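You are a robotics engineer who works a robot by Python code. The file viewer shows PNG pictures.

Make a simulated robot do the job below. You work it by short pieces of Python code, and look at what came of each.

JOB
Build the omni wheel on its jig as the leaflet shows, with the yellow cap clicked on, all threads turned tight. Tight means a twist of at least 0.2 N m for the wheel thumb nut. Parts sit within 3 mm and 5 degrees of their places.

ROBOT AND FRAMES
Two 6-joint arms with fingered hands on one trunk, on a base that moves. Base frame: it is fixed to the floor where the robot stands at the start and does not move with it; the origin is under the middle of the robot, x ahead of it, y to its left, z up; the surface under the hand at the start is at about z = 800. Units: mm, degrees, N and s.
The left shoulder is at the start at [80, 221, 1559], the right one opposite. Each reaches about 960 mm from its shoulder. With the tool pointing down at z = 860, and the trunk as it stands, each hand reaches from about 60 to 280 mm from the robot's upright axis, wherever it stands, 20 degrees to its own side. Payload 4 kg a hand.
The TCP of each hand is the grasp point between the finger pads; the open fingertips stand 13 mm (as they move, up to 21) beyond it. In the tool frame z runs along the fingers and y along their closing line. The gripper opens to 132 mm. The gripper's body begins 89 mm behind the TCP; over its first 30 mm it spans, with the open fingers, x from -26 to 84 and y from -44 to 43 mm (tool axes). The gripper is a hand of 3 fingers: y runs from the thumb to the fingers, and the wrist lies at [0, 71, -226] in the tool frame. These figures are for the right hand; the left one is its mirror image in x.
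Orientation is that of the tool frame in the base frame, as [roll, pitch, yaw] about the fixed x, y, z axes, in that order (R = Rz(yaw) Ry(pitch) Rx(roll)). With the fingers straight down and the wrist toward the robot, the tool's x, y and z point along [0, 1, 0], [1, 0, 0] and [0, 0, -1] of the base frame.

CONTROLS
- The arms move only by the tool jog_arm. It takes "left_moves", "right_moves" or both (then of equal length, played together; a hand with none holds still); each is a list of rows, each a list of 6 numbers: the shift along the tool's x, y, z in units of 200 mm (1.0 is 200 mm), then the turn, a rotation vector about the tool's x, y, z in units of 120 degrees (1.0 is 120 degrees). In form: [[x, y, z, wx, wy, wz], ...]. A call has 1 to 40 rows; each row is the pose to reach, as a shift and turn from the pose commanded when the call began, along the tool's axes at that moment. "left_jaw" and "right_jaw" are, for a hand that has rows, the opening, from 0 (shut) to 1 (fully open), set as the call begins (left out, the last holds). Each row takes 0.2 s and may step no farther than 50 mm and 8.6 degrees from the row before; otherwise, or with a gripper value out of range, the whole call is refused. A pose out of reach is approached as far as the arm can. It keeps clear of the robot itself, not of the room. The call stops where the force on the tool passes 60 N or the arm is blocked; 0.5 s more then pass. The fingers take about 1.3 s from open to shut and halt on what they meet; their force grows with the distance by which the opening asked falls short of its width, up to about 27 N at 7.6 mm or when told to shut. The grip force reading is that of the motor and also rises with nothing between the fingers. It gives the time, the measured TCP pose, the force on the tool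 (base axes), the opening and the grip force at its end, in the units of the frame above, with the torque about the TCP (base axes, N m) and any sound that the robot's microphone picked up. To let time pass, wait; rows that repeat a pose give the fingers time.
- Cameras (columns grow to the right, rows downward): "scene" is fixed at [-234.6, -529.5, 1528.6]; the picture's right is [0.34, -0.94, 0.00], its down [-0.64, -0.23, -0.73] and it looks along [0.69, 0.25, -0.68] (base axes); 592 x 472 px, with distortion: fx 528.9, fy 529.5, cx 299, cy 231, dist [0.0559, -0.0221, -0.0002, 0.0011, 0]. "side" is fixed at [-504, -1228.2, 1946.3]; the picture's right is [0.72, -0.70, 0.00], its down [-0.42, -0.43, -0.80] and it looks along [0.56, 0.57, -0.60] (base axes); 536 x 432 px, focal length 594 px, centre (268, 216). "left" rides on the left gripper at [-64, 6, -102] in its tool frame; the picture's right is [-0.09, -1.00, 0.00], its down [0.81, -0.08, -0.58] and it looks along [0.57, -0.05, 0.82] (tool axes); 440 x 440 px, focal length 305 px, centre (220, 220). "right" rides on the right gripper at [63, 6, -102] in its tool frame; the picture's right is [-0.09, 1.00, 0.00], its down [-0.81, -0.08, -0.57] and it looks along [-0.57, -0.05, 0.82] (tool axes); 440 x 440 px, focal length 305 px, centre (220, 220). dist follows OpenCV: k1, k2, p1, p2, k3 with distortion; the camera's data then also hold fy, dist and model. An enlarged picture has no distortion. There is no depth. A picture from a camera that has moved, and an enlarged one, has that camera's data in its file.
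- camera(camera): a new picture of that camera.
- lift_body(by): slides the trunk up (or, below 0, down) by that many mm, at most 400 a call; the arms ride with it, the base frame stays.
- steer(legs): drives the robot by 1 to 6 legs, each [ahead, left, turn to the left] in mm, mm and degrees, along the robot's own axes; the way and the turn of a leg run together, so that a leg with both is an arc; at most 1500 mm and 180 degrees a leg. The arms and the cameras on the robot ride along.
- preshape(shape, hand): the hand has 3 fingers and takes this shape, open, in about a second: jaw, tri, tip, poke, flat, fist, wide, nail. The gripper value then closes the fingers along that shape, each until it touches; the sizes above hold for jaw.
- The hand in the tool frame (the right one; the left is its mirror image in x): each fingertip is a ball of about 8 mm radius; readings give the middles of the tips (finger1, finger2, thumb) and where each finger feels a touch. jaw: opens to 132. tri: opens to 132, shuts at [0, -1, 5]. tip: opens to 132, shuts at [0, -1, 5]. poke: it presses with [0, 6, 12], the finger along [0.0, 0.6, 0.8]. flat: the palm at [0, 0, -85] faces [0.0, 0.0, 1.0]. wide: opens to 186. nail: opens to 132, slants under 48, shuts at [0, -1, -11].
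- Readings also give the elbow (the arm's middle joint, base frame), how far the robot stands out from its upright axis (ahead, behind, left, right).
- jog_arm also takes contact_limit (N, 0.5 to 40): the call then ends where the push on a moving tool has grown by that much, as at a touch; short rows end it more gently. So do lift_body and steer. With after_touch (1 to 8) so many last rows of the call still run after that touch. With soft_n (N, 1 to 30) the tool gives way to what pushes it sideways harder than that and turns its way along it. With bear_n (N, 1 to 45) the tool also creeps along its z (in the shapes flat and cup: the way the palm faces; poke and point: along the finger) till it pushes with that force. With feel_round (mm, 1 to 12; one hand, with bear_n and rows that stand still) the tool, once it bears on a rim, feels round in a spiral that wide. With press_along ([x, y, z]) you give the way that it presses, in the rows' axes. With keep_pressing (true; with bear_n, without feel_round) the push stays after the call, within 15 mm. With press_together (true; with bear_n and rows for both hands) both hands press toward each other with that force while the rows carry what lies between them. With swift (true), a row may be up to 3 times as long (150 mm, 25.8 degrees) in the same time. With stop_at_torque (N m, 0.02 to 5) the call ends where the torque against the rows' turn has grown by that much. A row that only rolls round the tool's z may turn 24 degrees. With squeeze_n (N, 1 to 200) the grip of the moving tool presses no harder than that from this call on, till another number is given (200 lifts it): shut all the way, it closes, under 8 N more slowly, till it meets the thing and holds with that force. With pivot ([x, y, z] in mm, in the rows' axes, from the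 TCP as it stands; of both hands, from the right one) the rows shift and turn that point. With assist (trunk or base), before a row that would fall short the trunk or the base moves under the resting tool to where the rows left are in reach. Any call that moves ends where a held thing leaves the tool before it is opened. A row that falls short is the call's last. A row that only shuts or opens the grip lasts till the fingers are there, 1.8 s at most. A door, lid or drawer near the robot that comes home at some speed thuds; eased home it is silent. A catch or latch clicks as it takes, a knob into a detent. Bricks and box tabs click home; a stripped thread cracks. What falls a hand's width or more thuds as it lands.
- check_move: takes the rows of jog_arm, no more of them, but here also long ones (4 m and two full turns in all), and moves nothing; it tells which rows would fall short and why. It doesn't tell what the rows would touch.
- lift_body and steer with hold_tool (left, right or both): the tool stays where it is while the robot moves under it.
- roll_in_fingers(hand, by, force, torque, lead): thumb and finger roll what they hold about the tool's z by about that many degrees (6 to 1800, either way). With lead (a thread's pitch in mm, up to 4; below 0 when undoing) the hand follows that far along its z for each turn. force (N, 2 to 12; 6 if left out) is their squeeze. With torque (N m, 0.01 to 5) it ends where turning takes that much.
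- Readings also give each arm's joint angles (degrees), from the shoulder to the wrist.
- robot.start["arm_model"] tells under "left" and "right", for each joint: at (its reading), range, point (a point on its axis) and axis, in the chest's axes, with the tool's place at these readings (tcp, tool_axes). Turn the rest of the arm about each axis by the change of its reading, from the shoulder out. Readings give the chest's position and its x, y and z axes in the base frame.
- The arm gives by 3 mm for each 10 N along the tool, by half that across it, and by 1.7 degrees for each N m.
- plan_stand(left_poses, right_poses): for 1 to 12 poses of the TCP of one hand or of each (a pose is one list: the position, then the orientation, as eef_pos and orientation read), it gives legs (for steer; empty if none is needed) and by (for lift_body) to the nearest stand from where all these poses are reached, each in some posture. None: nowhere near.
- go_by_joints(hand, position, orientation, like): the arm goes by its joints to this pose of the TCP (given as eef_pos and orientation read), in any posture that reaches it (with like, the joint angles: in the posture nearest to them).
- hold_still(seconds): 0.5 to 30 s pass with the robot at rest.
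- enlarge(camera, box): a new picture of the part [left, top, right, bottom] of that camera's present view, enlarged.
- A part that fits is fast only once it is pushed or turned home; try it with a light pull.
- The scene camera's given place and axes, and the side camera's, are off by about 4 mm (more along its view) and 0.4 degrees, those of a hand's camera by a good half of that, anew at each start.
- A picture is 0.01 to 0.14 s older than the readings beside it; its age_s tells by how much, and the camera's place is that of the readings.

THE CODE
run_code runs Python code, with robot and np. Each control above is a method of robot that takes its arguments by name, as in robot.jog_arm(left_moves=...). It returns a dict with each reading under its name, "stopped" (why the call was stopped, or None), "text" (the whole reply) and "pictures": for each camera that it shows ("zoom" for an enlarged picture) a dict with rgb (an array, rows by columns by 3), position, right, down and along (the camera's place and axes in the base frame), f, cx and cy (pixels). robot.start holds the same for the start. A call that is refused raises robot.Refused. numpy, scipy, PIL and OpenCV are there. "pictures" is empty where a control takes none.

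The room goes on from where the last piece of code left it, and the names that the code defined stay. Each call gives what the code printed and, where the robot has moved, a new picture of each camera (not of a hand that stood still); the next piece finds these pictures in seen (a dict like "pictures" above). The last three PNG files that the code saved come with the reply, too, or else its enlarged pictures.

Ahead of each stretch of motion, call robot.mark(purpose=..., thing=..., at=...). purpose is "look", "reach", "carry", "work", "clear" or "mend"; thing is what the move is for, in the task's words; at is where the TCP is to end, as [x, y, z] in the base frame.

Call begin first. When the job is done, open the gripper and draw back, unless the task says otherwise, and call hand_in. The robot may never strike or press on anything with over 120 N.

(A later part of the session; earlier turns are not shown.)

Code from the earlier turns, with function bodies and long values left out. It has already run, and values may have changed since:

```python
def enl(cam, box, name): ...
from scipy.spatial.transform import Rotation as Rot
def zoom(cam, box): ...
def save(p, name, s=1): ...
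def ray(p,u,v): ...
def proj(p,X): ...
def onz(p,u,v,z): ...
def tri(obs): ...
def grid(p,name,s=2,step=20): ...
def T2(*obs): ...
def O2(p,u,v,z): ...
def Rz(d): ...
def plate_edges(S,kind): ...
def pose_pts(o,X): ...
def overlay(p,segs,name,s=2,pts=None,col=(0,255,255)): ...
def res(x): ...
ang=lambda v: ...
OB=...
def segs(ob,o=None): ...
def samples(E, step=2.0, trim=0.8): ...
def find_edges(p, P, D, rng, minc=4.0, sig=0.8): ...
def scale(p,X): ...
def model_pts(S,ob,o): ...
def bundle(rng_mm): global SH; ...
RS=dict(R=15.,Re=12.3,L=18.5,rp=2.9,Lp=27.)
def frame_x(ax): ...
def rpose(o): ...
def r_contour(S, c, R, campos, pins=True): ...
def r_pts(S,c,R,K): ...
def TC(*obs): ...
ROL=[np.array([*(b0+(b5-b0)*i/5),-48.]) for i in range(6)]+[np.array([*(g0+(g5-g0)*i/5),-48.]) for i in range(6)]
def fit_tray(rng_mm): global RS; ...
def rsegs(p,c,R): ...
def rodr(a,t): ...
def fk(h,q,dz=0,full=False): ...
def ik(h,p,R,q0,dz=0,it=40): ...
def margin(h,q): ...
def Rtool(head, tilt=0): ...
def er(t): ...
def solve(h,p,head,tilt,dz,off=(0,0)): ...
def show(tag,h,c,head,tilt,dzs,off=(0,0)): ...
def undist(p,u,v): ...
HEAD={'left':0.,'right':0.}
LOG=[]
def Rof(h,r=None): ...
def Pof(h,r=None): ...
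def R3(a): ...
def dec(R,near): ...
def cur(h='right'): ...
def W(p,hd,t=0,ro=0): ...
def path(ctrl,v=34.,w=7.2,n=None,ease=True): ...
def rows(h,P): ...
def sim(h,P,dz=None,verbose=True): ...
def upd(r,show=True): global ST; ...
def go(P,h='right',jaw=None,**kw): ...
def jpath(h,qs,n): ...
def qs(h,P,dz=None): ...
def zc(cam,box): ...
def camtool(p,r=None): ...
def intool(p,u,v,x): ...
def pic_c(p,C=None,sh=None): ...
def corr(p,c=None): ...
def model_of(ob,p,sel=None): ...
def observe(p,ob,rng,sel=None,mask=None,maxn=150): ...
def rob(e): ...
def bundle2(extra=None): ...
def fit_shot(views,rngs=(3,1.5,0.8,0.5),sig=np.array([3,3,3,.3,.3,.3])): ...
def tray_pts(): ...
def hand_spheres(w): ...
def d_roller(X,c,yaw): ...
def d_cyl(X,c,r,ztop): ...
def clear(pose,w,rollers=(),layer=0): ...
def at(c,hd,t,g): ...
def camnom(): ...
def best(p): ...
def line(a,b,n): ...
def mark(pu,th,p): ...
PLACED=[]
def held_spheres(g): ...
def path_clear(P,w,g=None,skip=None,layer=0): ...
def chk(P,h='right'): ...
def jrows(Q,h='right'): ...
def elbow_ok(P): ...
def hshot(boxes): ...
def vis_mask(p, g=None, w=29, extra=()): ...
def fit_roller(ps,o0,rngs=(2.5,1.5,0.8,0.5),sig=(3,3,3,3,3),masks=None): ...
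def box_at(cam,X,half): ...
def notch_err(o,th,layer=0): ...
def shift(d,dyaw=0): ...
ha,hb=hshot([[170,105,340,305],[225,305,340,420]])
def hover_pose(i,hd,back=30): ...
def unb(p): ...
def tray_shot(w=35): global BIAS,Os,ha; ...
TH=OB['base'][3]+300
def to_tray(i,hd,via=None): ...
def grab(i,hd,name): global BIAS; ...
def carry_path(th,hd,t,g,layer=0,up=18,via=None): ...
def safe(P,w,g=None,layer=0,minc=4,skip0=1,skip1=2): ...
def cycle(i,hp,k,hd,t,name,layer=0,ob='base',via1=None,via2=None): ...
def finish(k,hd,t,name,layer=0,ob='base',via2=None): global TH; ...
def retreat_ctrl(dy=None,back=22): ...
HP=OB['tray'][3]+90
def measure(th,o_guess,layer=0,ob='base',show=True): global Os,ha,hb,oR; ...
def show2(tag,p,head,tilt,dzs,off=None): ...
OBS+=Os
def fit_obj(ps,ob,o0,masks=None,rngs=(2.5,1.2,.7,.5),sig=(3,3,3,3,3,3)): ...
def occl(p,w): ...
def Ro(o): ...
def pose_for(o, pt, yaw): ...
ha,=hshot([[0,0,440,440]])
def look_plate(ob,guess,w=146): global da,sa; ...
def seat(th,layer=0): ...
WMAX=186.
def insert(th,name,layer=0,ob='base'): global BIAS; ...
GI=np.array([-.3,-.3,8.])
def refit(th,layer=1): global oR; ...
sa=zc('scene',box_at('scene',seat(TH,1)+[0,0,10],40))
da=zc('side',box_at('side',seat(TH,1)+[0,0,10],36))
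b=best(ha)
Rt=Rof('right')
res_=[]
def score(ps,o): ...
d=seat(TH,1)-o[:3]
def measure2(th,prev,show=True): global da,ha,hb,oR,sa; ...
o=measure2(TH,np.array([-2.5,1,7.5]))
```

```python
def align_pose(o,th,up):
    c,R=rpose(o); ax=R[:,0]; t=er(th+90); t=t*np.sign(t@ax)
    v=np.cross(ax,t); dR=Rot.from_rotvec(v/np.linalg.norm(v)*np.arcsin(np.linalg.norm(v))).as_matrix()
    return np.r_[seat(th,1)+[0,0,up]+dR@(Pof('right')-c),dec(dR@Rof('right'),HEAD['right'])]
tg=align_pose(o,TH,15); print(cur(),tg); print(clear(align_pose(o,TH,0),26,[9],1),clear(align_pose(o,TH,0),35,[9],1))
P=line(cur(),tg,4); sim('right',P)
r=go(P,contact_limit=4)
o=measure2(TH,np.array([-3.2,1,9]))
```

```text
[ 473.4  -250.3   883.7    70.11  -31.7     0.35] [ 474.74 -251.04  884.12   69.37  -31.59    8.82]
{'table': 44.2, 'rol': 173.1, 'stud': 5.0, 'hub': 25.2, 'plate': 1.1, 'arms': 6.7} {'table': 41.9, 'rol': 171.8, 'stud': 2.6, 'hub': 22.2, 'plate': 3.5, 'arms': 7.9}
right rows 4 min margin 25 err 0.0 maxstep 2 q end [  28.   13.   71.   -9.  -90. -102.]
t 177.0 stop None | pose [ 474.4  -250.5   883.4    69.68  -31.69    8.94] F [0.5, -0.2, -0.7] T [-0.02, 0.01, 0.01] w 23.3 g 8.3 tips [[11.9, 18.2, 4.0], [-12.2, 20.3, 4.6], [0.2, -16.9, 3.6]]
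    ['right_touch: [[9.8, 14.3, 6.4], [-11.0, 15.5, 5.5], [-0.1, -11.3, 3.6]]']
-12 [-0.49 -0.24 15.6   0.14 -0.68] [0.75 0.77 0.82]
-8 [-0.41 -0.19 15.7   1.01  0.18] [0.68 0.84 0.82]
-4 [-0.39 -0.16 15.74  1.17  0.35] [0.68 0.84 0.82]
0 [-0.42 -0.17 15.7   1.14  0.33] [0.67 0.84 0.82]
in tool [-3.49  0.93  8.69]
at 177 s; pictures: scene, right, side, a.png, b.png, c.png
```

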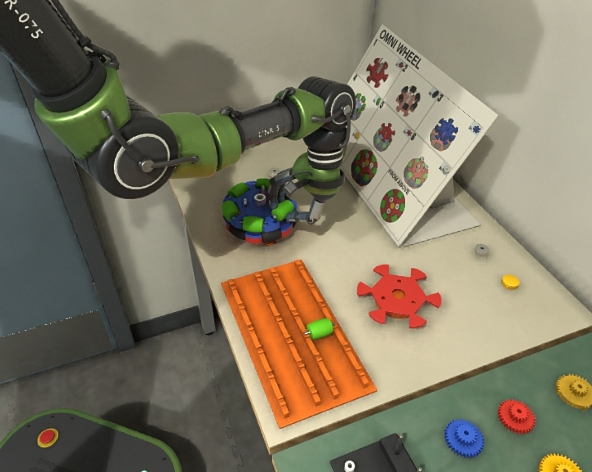

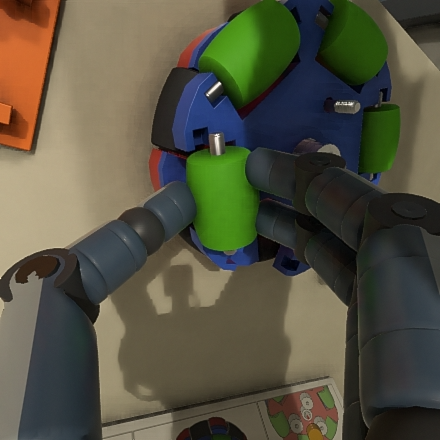

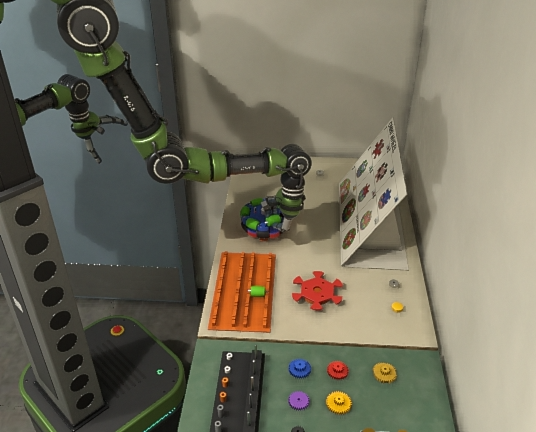

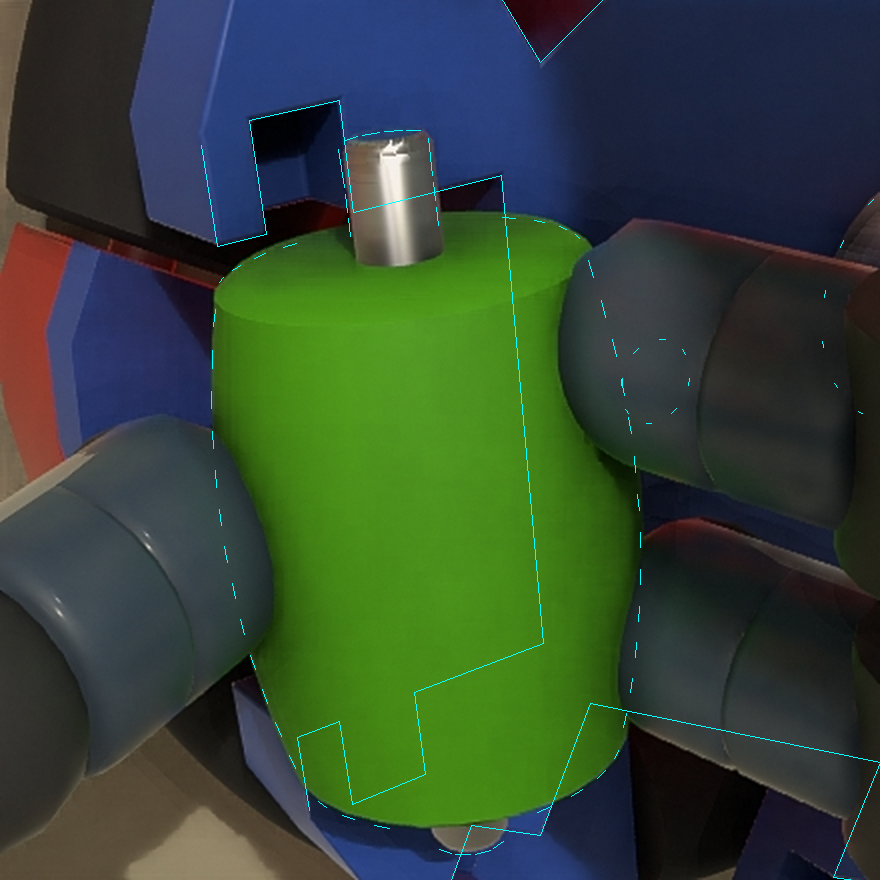

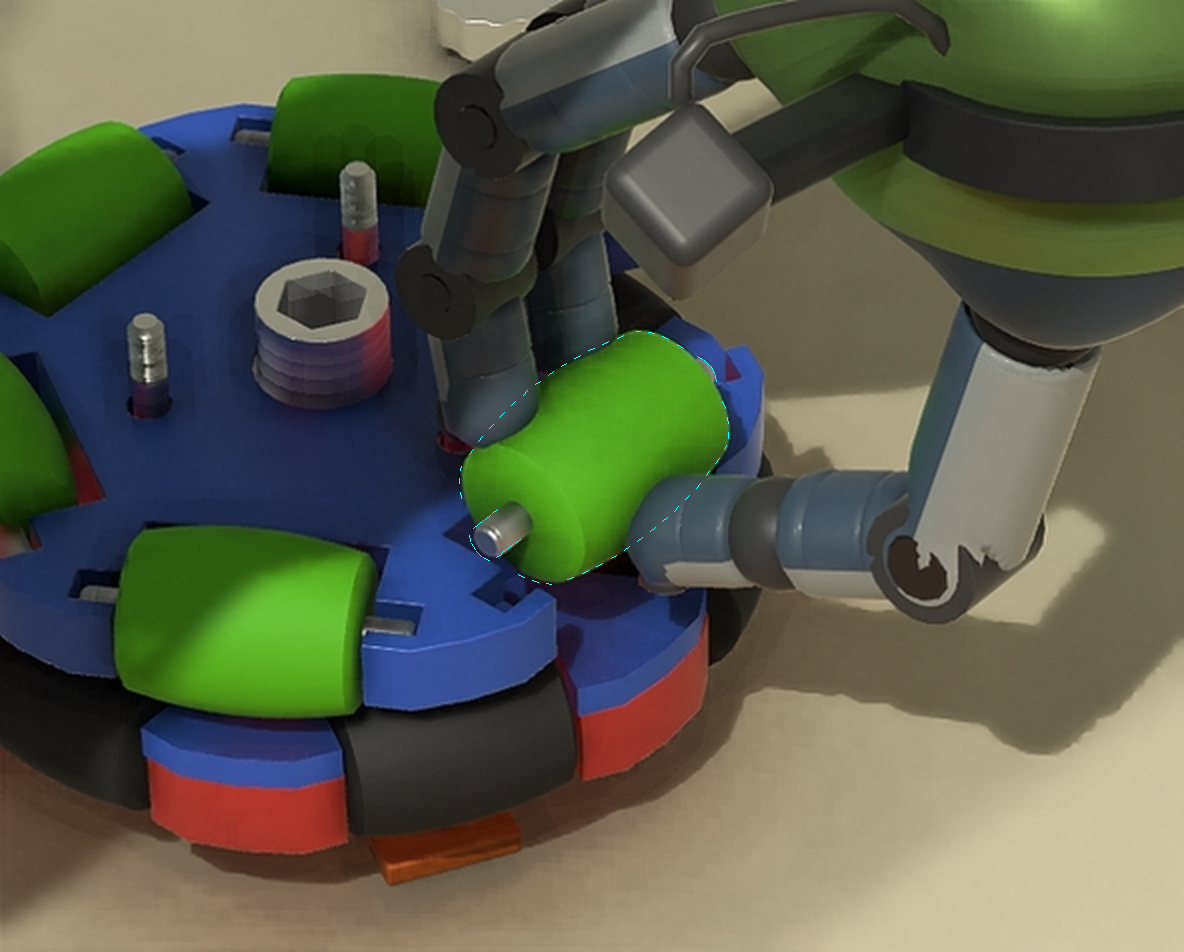

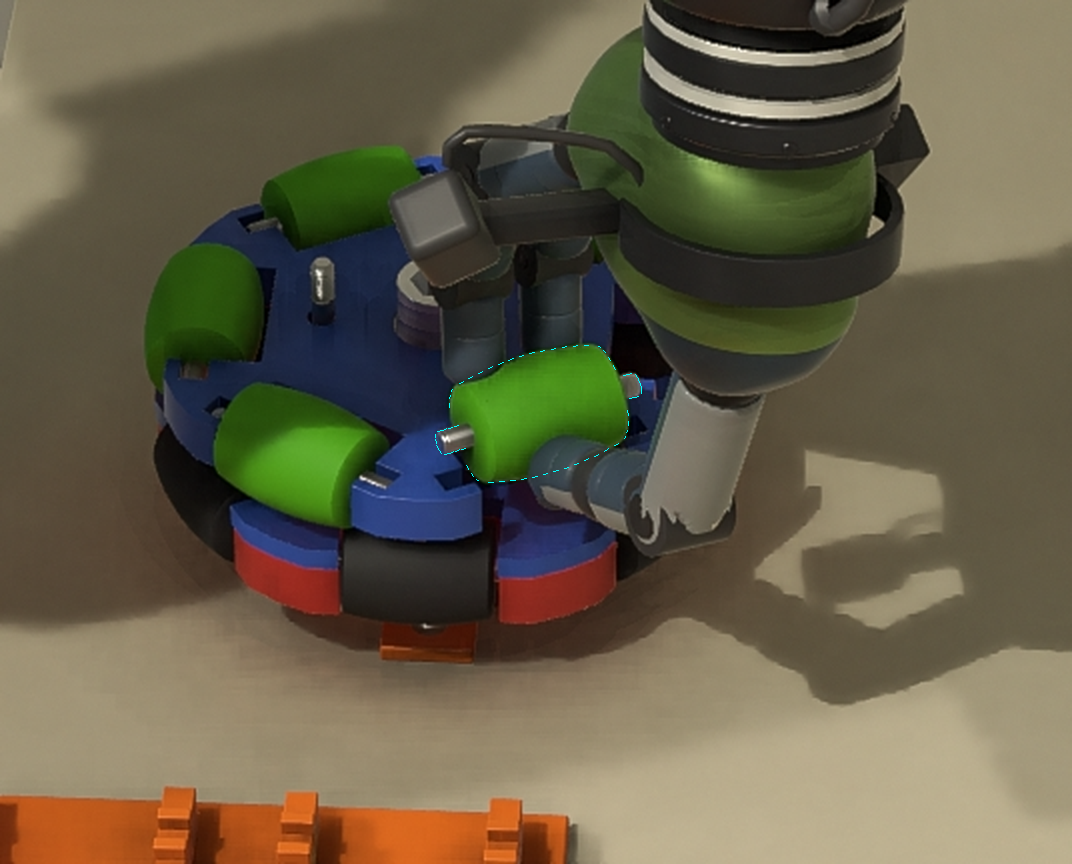

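```python
d=seat(TH,1)-o[:3]
P=np.array([shift([d[0],d[1],d[2]+z],-0.5) for z in (13.5,11,8.5,6,3.5,1.2)])
mark('carry','fifth green roller',P[-1]); r=go(P,contact_limit=4)
o=measure2(TH,np.array([-3.4,1,9]))
```

```text
t 179.2 stop None | pose [ 475.   -251.1   871.2    69.16  -31.6     8.81] F [-0.1, 0.7, -0.7] T [-0.01, -0.01, 0.02] w 23.2 g 8.0 tips [[11.9, 18.2, 4.0], [-12.2, 20.3, 4.6], [0.2, -16.9, 3.6]]
    ['right_touch: [[10.2, 13.8, 5.6], [-10.7, 15.7, 6.2], [-0.4, -11.3, 4.5]]']
-12 [-0.17  0.35  0.46 -1.76 -2.46] [0.72 0.7  0.87]
-8 [-0.12  0.35  0.43 -0.6  -0.97] [0.67 0.7  0.85]
-4 [-0.13  0.37  0.41 -0.55 -0.9 ] [0.67 0.68 0.85]
0 [ 0.8  -0.08  2.05  3.61  9.03] [0.55 0.68 0.67]
in tool [-2.76  1.26  9.03]
at 179 s; pictures: scene, right, side, a.png, b.png, c.png
```

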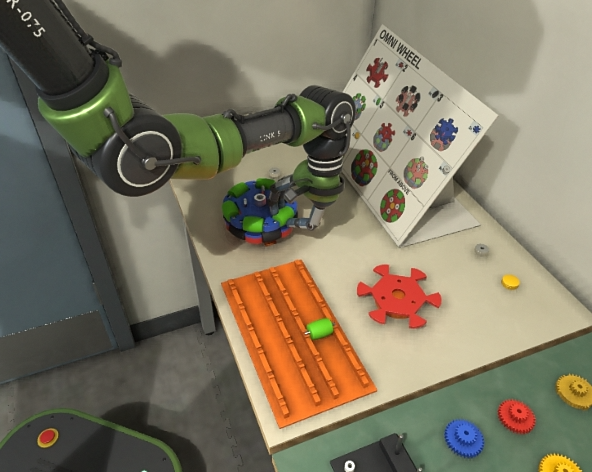

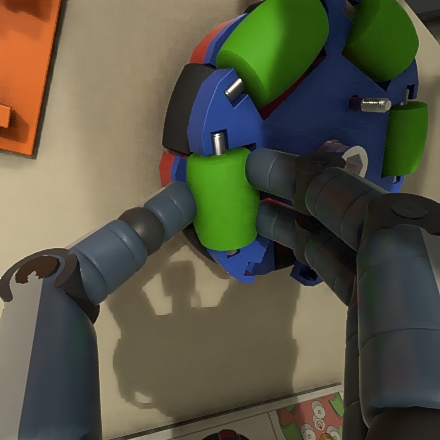

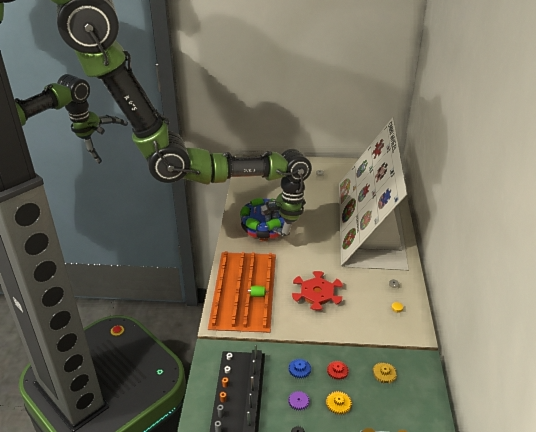

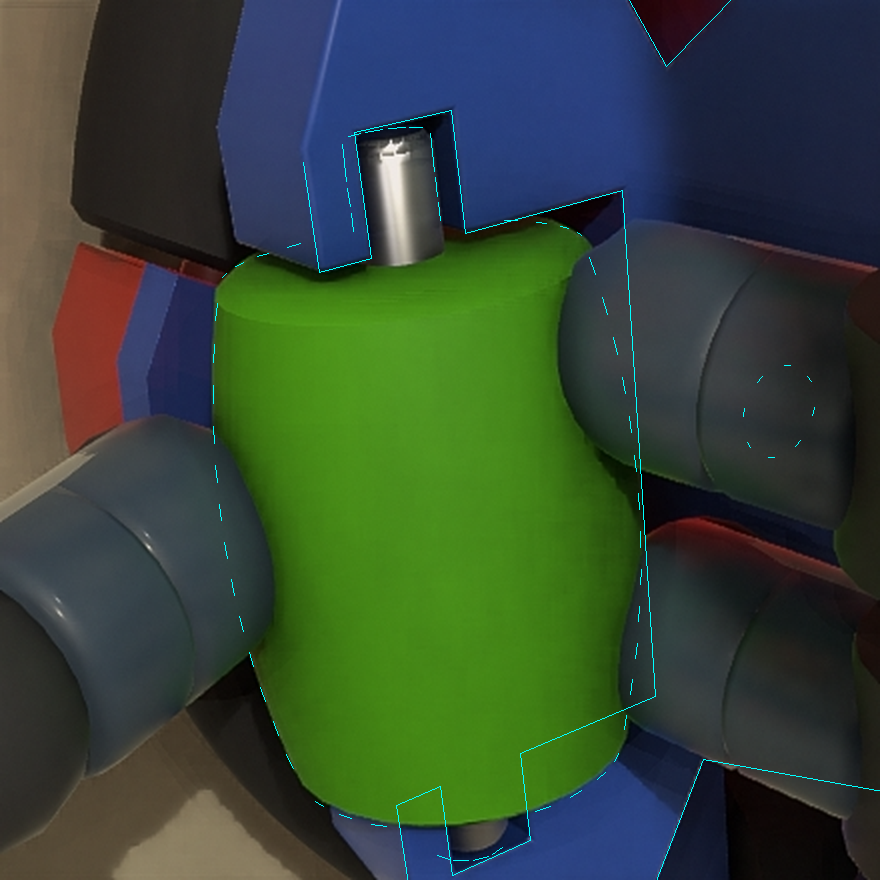

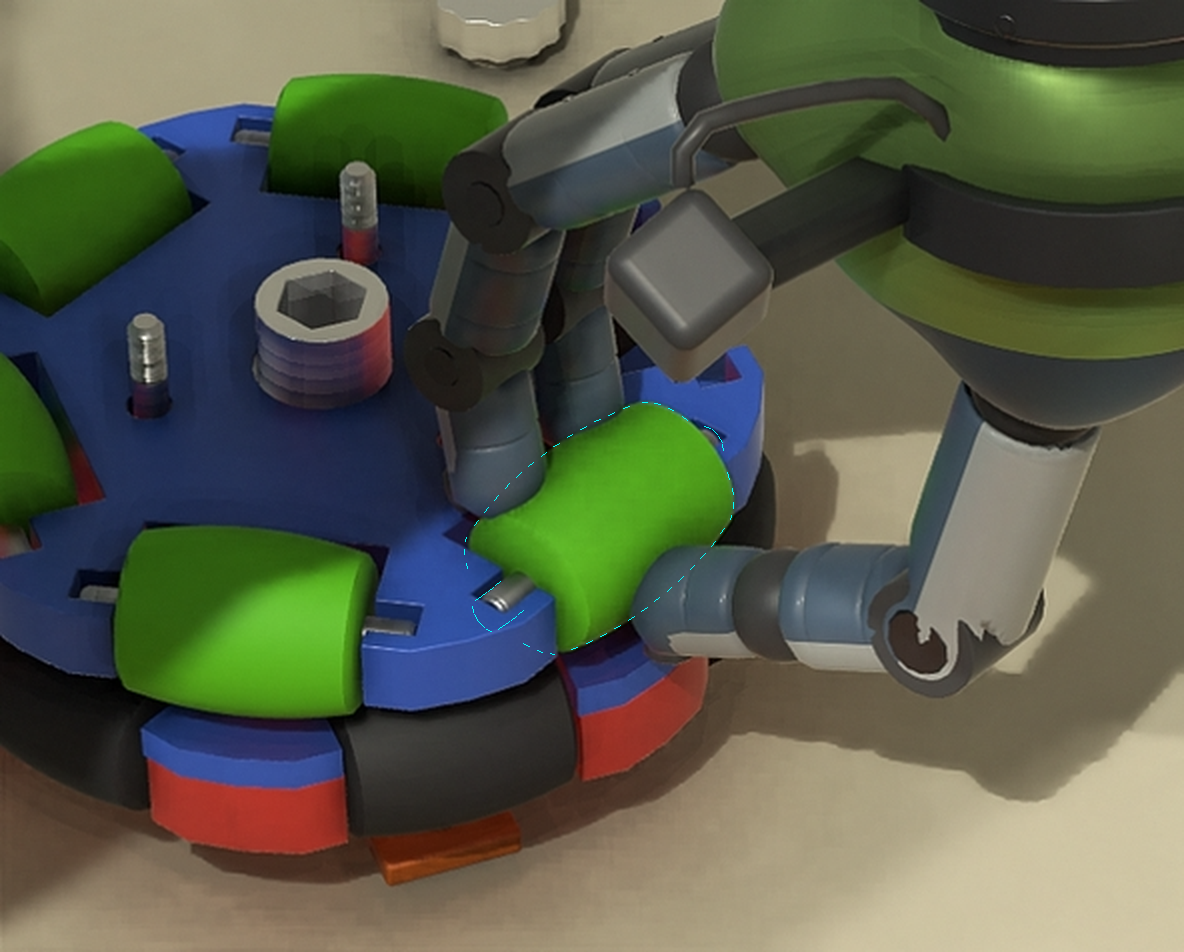

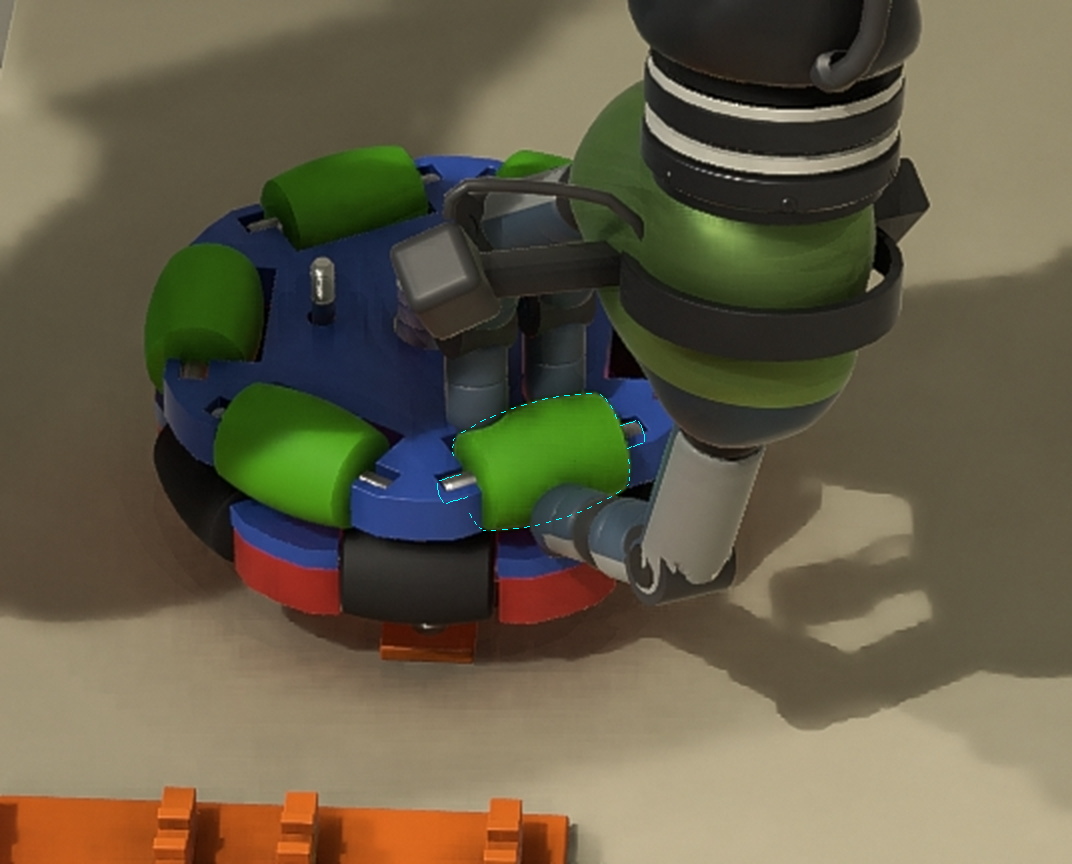

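```python
mark('clear','fifth green roller',cur())
upd(robot.jog_arm(right_moves=[[0]*6],right_jaw=35/WMAX))
o=measure2(TH,np.array([-3.,0.8,9.3])); PLACED.append((seat(TH,1),TH+90)); BIAS=best(ha)-Pof('right')
s9=zc('scene',box_at('scene',ROL[9][:3],40)); d9=zc('side',box_at('side',ROL[9][:3],36))
o9,sdv,n=fit_roller([s9,d9],np.r_[ROL[9],0]); print(o9,ROL[9],score([s9,d9],o9))
overlay(s9,rsegs(s9,*rpose(o9)),'b.png')
```

```text
t 180.7 stop None | pose [ 474.7  -250.9   871.3    69.16  -31.6     8.81] F [0.4, -0.1, 0.8] T [0.01, -0.01, 0.01] w 34.1 g 0.2 tips [[12.9, 25.0, 5.5], [-12.3, 25.2, 4.5], [-0.1, -26.0, 3.7]]
-12 [-0.7  -0.13 -0.76 -0.48 -0.65] [0.79 0.79 0.92]
-8 [-0.71 -0.11 -0.76 -0.26 -0.48] [0.82 0.79 0.92]
-4 [-0.42 -0.27 -0.3   1.59  5.28] [0.77 0.59 0.81]
0 [-0.3   0.14 -0.03  3.97  7.91] [0.8  0.63 0.76]
in tool [-2.91  0.92 10.46]
[ 280.28 -386.07  820.92  -49.19    1.15] [ 279.11 -385.35  820.99  -48.11] [0.94 0.86]
at 181 s; pictures: scene, right, side, a.png, c.png, b.png
```

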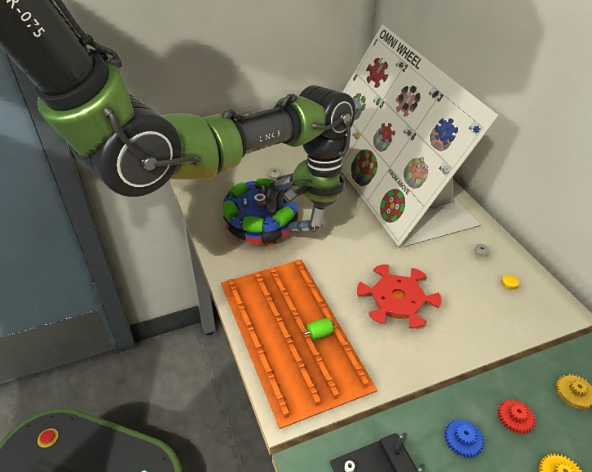

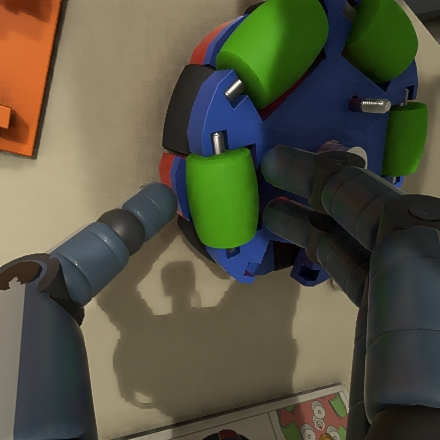

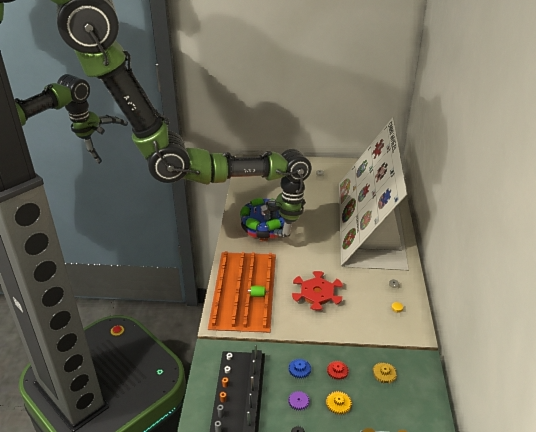

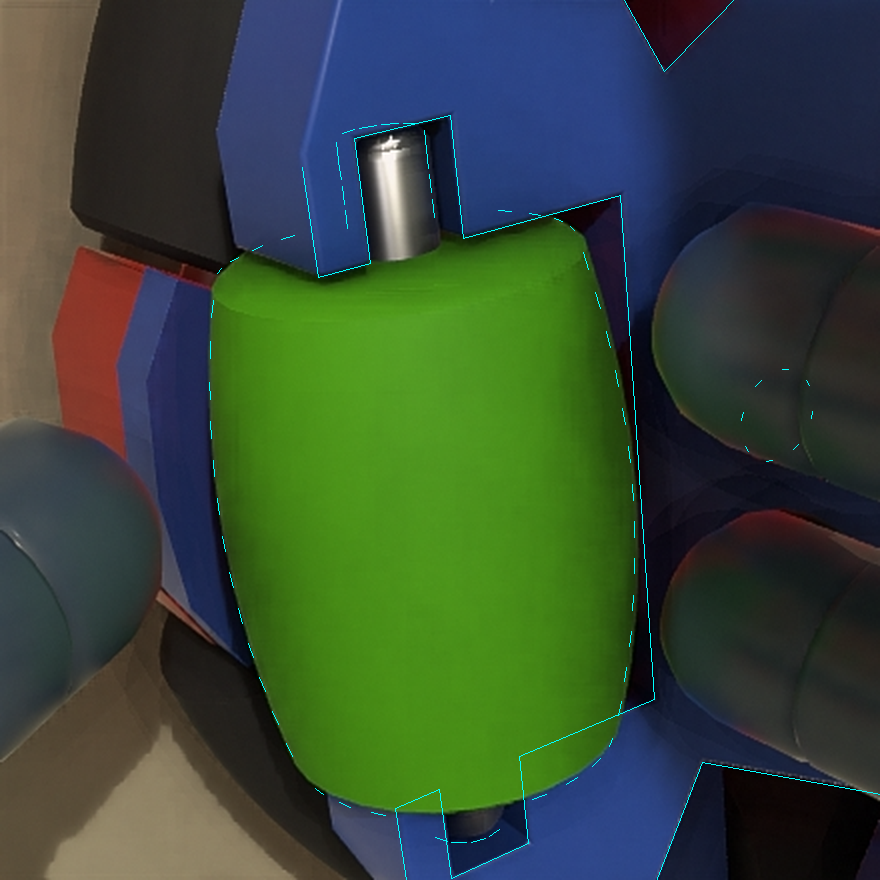

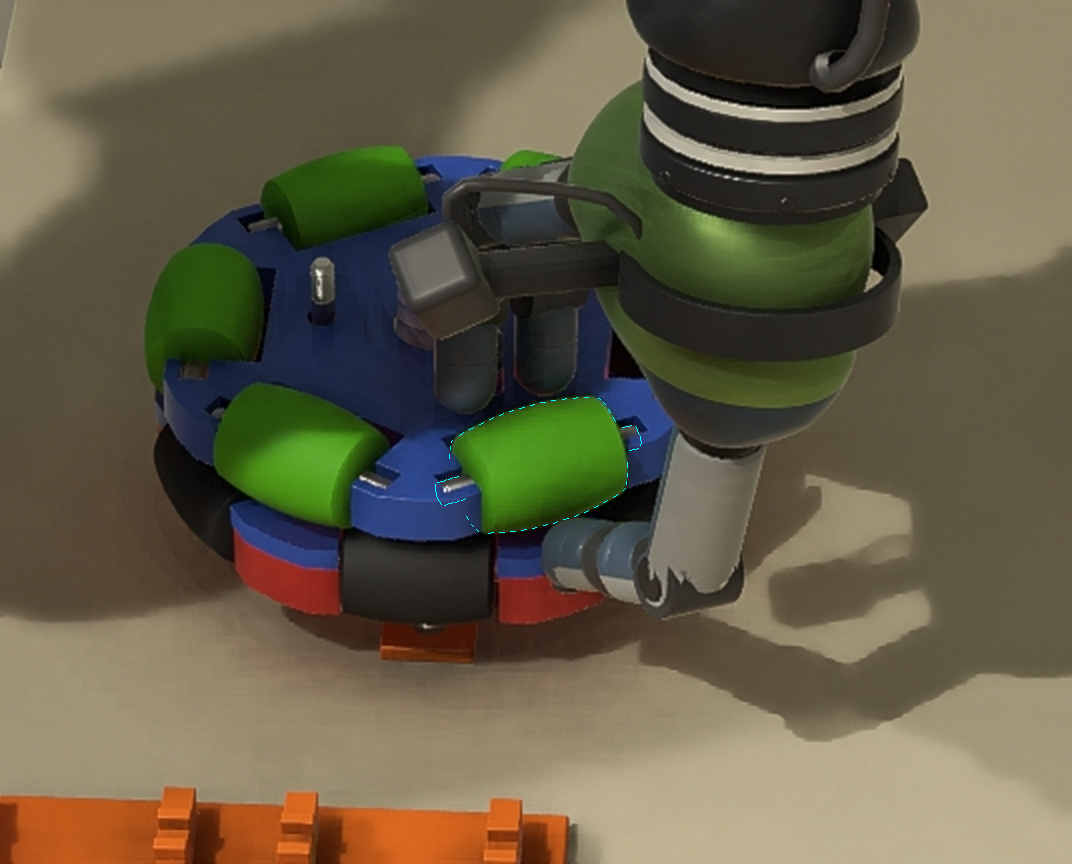

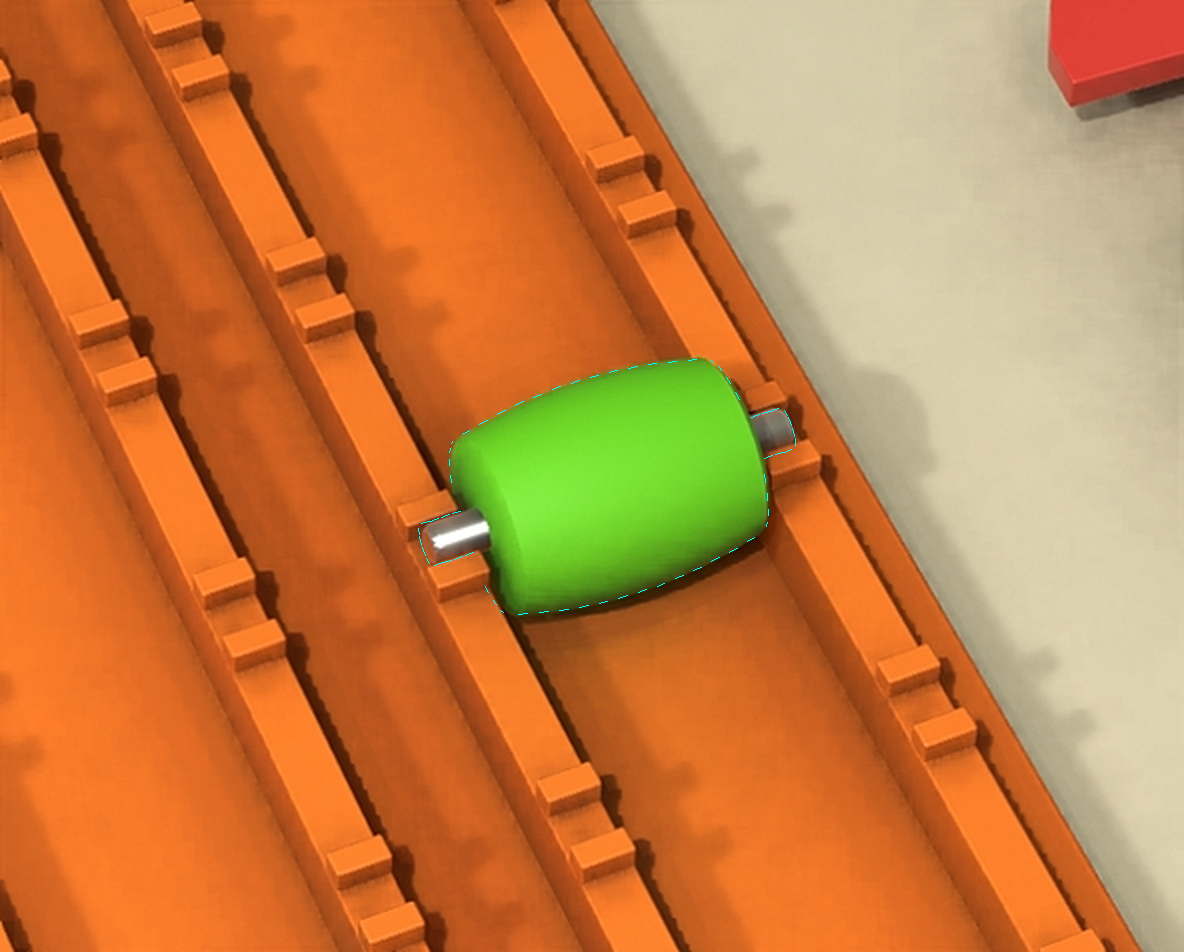

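```python
OB['tray']=OB['tray']+np.r_[o9[:2]-ROL[9][:2],0,0]; ROL[:]=[np.r_[c,OB['tray'][3]] for c in tray_pts()]
OBS_old=list(OBS)
P,tg=to_tray(9,HP,[W((420,-330,915),62,-26,3),W((320,-375,900),47,-18)]); assert safe(P,35,None,1)
mark('reach','sixth green roller',tg); r=go(P)
grab(9,HP,'sixth green roller')
TH=OB['blue2'][3]+300
P,tg=carry_path(TH,TH-180,-32,GI,1,up=20,via=[W((315,-375,900),55,-18),W((450,-320,920),105,-28),W((545,-248,930),TH-180,-32)]); assert safe(P,27,GI,1)
mark('carry','sixth green roller',tg); r=go(P)
o=measure2(TH,GI)
```

```text
right rows 11 min margin 20 err 0.0 maxstep 6 q end [ 55.  -4.  89. -25. -83. -94.]
clear [ 7 23 43 59 80 81 60 44 36 28 21] elbow 18.4
t 184.0 stop None | pose [ 272.8  -392.9   856.1    41.97  -15.      0.1 ] F [0.3, 0.0, -0.4] T [0.02, -0.02, -0.02] w 34.0 g 0.0 tips [[11.5, 24.8, 6.2], [-12.3, 25.2, 4.5], [-0.1, -26.0, 3.7]]
tray shot [ 1.48  0.26 -0.47  0.01  0.03  0.02] 57 bias [ 1.3  -1.2   0.49]
hover error [ 0.88 -1.7  -1.67  0.09  0.    0.1 ]
t 185.9 stop None | pose [ 278.4 -386.1  831.4   42.   -15.    -0. ] F [0.9, -0.7, 0.0] T [-0.02, 0.0, -0.03] w 34.0 g 0.0 tips [[11.5, 24.8, 6.2], [-12.3, 25.2, 4.5], [-0.1, -26.0, 3.7]]
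t 187.3 stop None | pose [ 278.1  -386.3   831.3    41.97  -15.      0.1 ] F [-1.2, -1.0, -0.3] T [-0.02, 0.01, 0.0] w 22.5 g 8.0 tips [[12.3, 18.5, 5.4], [-12.4, 19.2, 4.8], [0.1, -20.9, 4.5]]
    ['right_touch: [[10.8, 13.3, 7.1], [-9.7, 12.8, 7.6], [-0.5, -14.2, 5.1]]']
right rows 17 min margin 22 err 0.0 maxstep 6 q end [  20.   27.   52.   -4.  -72. -150.]
clear [13 34 54 64 71 76 80 83 78 67 54 43 36 35 32 12  3] elbow 18.1
t 191.4 stop None | pose [ 538.9 -237.7  889.1  130.4  -32.     0. ] F [-0.7, -0.6, -1.2] T [0.0, 0.04, 0.01] w 22.8 g 8.1 tips [[12.2, 17.9, 4.4], [-11.8, 19.2, 5.2], [0.1, -20.9, 4.5]]
    ['right_touch: [[9.6, 11.9, 6.9], [-10.0, 12.2, 6.1], [0.2, -15.2, 5.1]]']
-12 [-0.07  0.18 19.3  -0.29 -0.15] [0.94 0.86 0.75]
-8 [-0.07  0.16 19.31 -0.3  -0.12] [0.92 0.86 0.75]
-4 [-0.07  0.16 19.31 -0.29 -0.1 ] [0.92 0.86 0.75]
0 [-0.07  0.17 19.31 -0.27 -0.08] [0.92 0.86 0.75]
in tool [-1.69 -1.33  9.42]
at 191 s; pictures: scene, right, side, a.png, b.png, c.png
```

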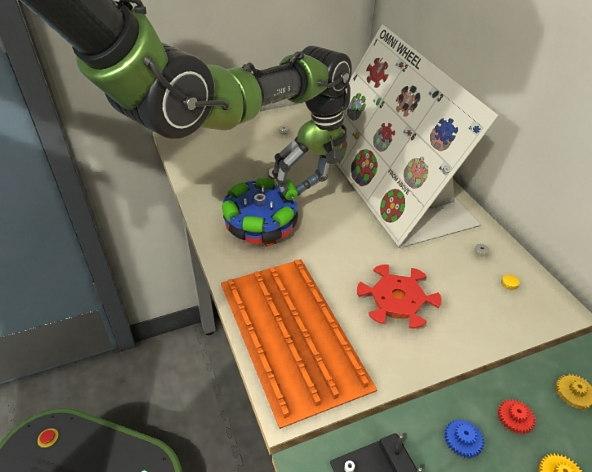

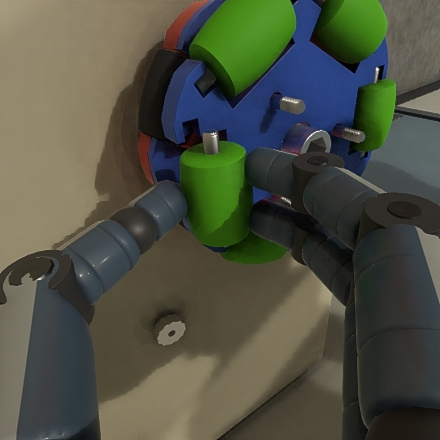

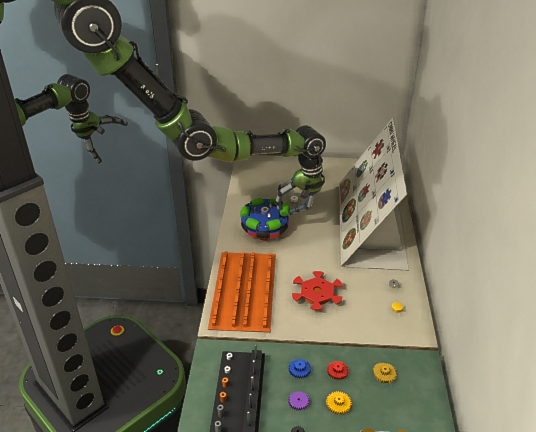

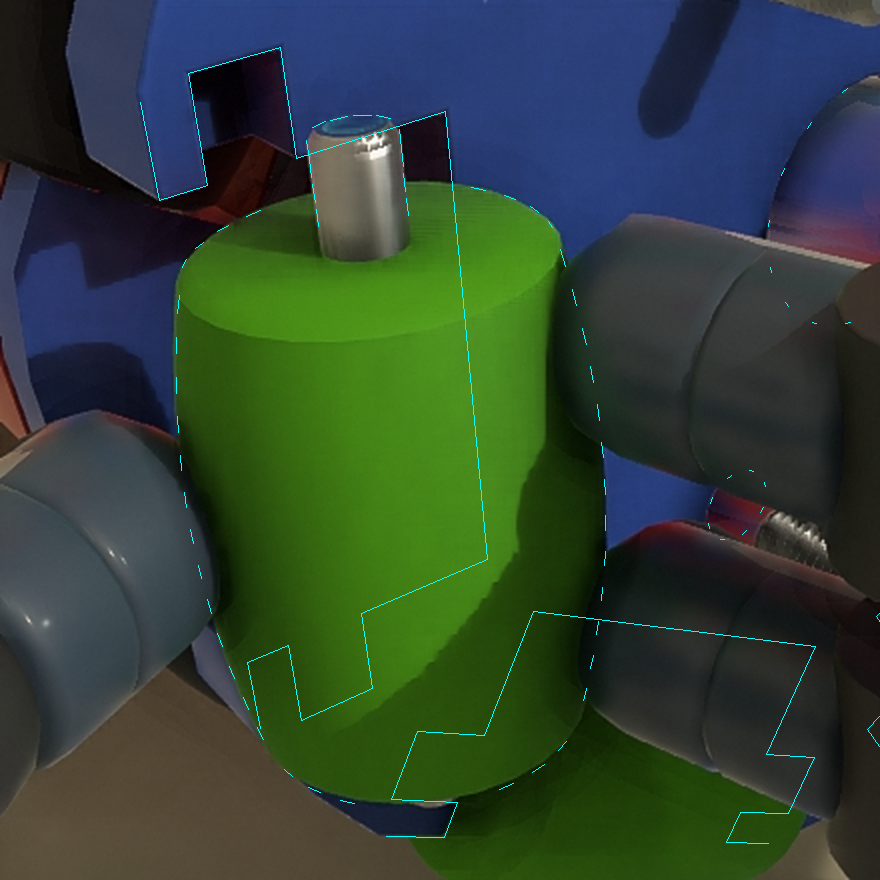

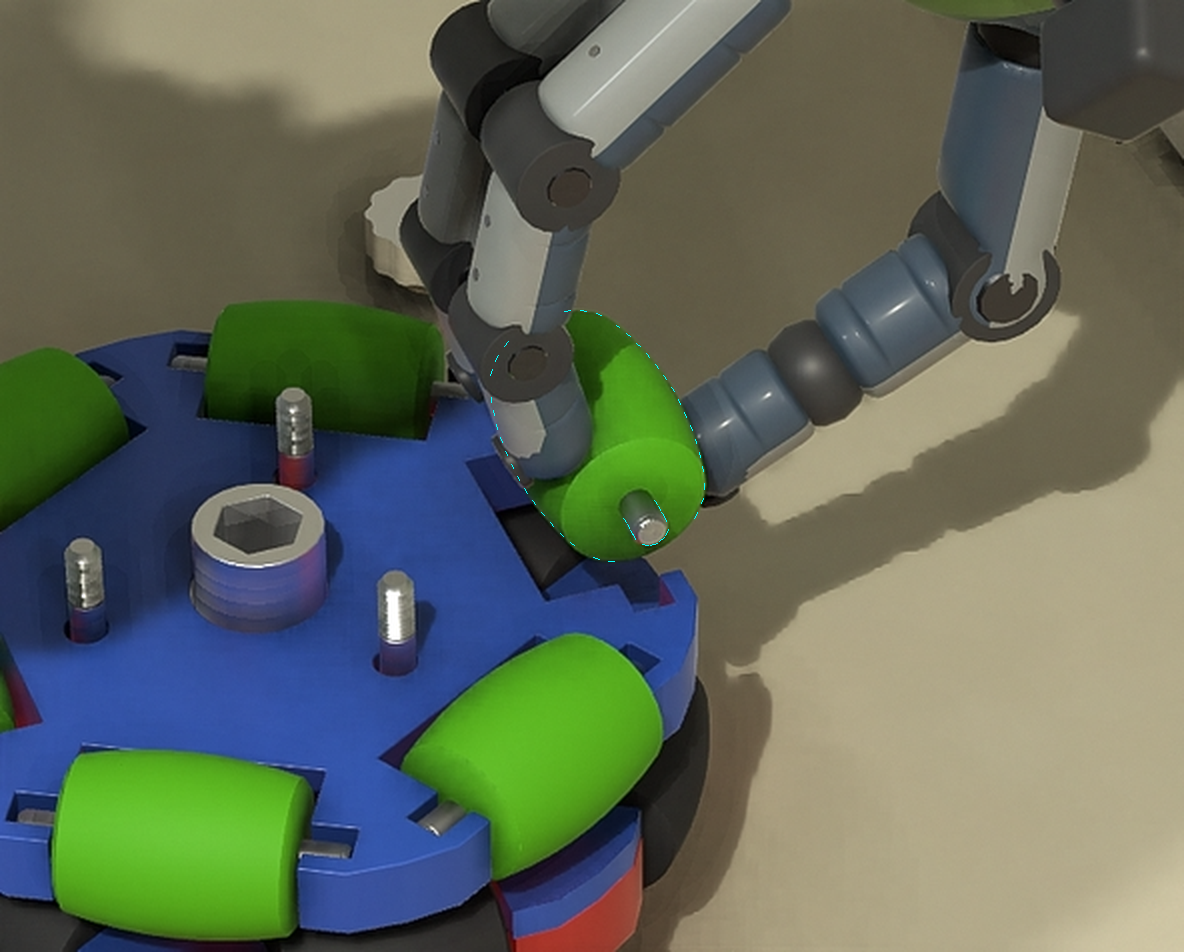

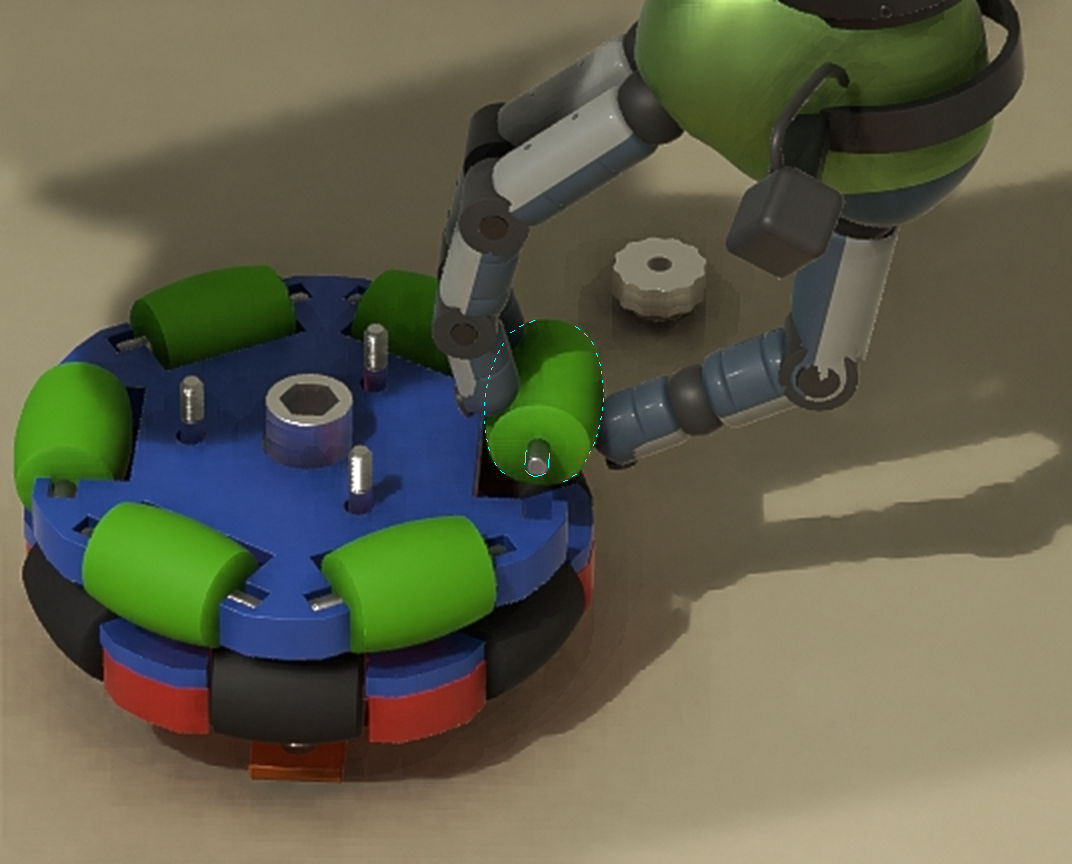

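```python
d=seat(TH,1)-o[:3]
P=np.array([shift([d[0],d[1],d[2]+z]) for z in (17,13.5,10,7,4,1.0)])
r=go(P,contact_limit=4)
o=measure2(TH,np.array([-1.7,-1.3,9.4])); e=notch_err(o,TH,1)
if e[2]<2.6 and abs(e[4])<3:
    mark('clear','sixth green roller',cur())
    upd(robot.jog_arm(right_moves=[[0]*6],right_jaw=35/WMAX))
    o=measure2(TH,np.array([-1.7,-1.6,9.6])); PLACED.append((seat(TH,1),TH+90)); BIAS=best(ha)-Pof('right')
```

```text
t 193.0 stop None | pose [ 539.  -239.1  870.5  130.3  -32.     0. ] F [0.0, -0.1, 0.6] T [0.01, 0.01, 0.0] w 22.8 g 8.4 tips [[12.2, 17.9, 4.4], [-11.8, 19.2, 5.2], [0.1, -20.9, 4.5]]
    ['right_touch: [[10.0, 12.3, 6.8], [-10.5, 12.8, 6.4], [0.4, -15.2, 4.8]]']
-12 [-0.42  0.33  0.02 -2.17 -5.94] [0.6  0.45 0.55]
-8 [-0.05 -0.12  1.24 -0.51 -0.38] [0.77 0.63 0.67]
-4 [-0.05 -0.04  1.22 -0.46 -0.3 ] [0.77 0.63 0.67]
0 [ 0.06  0.82  0.95  1.38 -0.09] [0.67 0.61 0.65]
in tool [-1.3  -1.13  9.34]
t 194.2 stop None | pose [ 539.1 -239.1  870.5  130.3  -32.     0. ] F [-0.8, 0.8, -0.1] T [-0.01, 0.0, 0.0] w 34.3 g 0.0 tips [[11.8, 24.8, 6.0], [-12.4, 25.3, 5.1], [-0.3, -26.6, 4.7]]
-12 [-0.56 -1.27 -0.3  -4.78 -9.03] [0.7  0.25 0.55]
-8 [-0.54 -0.56 -0.17  0.25 -0.48] [0.75 0.47 0.73]
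-4 [-0.53 -0.51 -0.11  0.32  0.09] [0.75 0.47 0.75]
0 [-0.38  0.25  0.08  2.22  3.58] [0.8  0.55 0.83]
in tool [-1.68 -1.49 10.58]
at 194 s; pictures: scene, right, side, a.png, b.png, c.png
```

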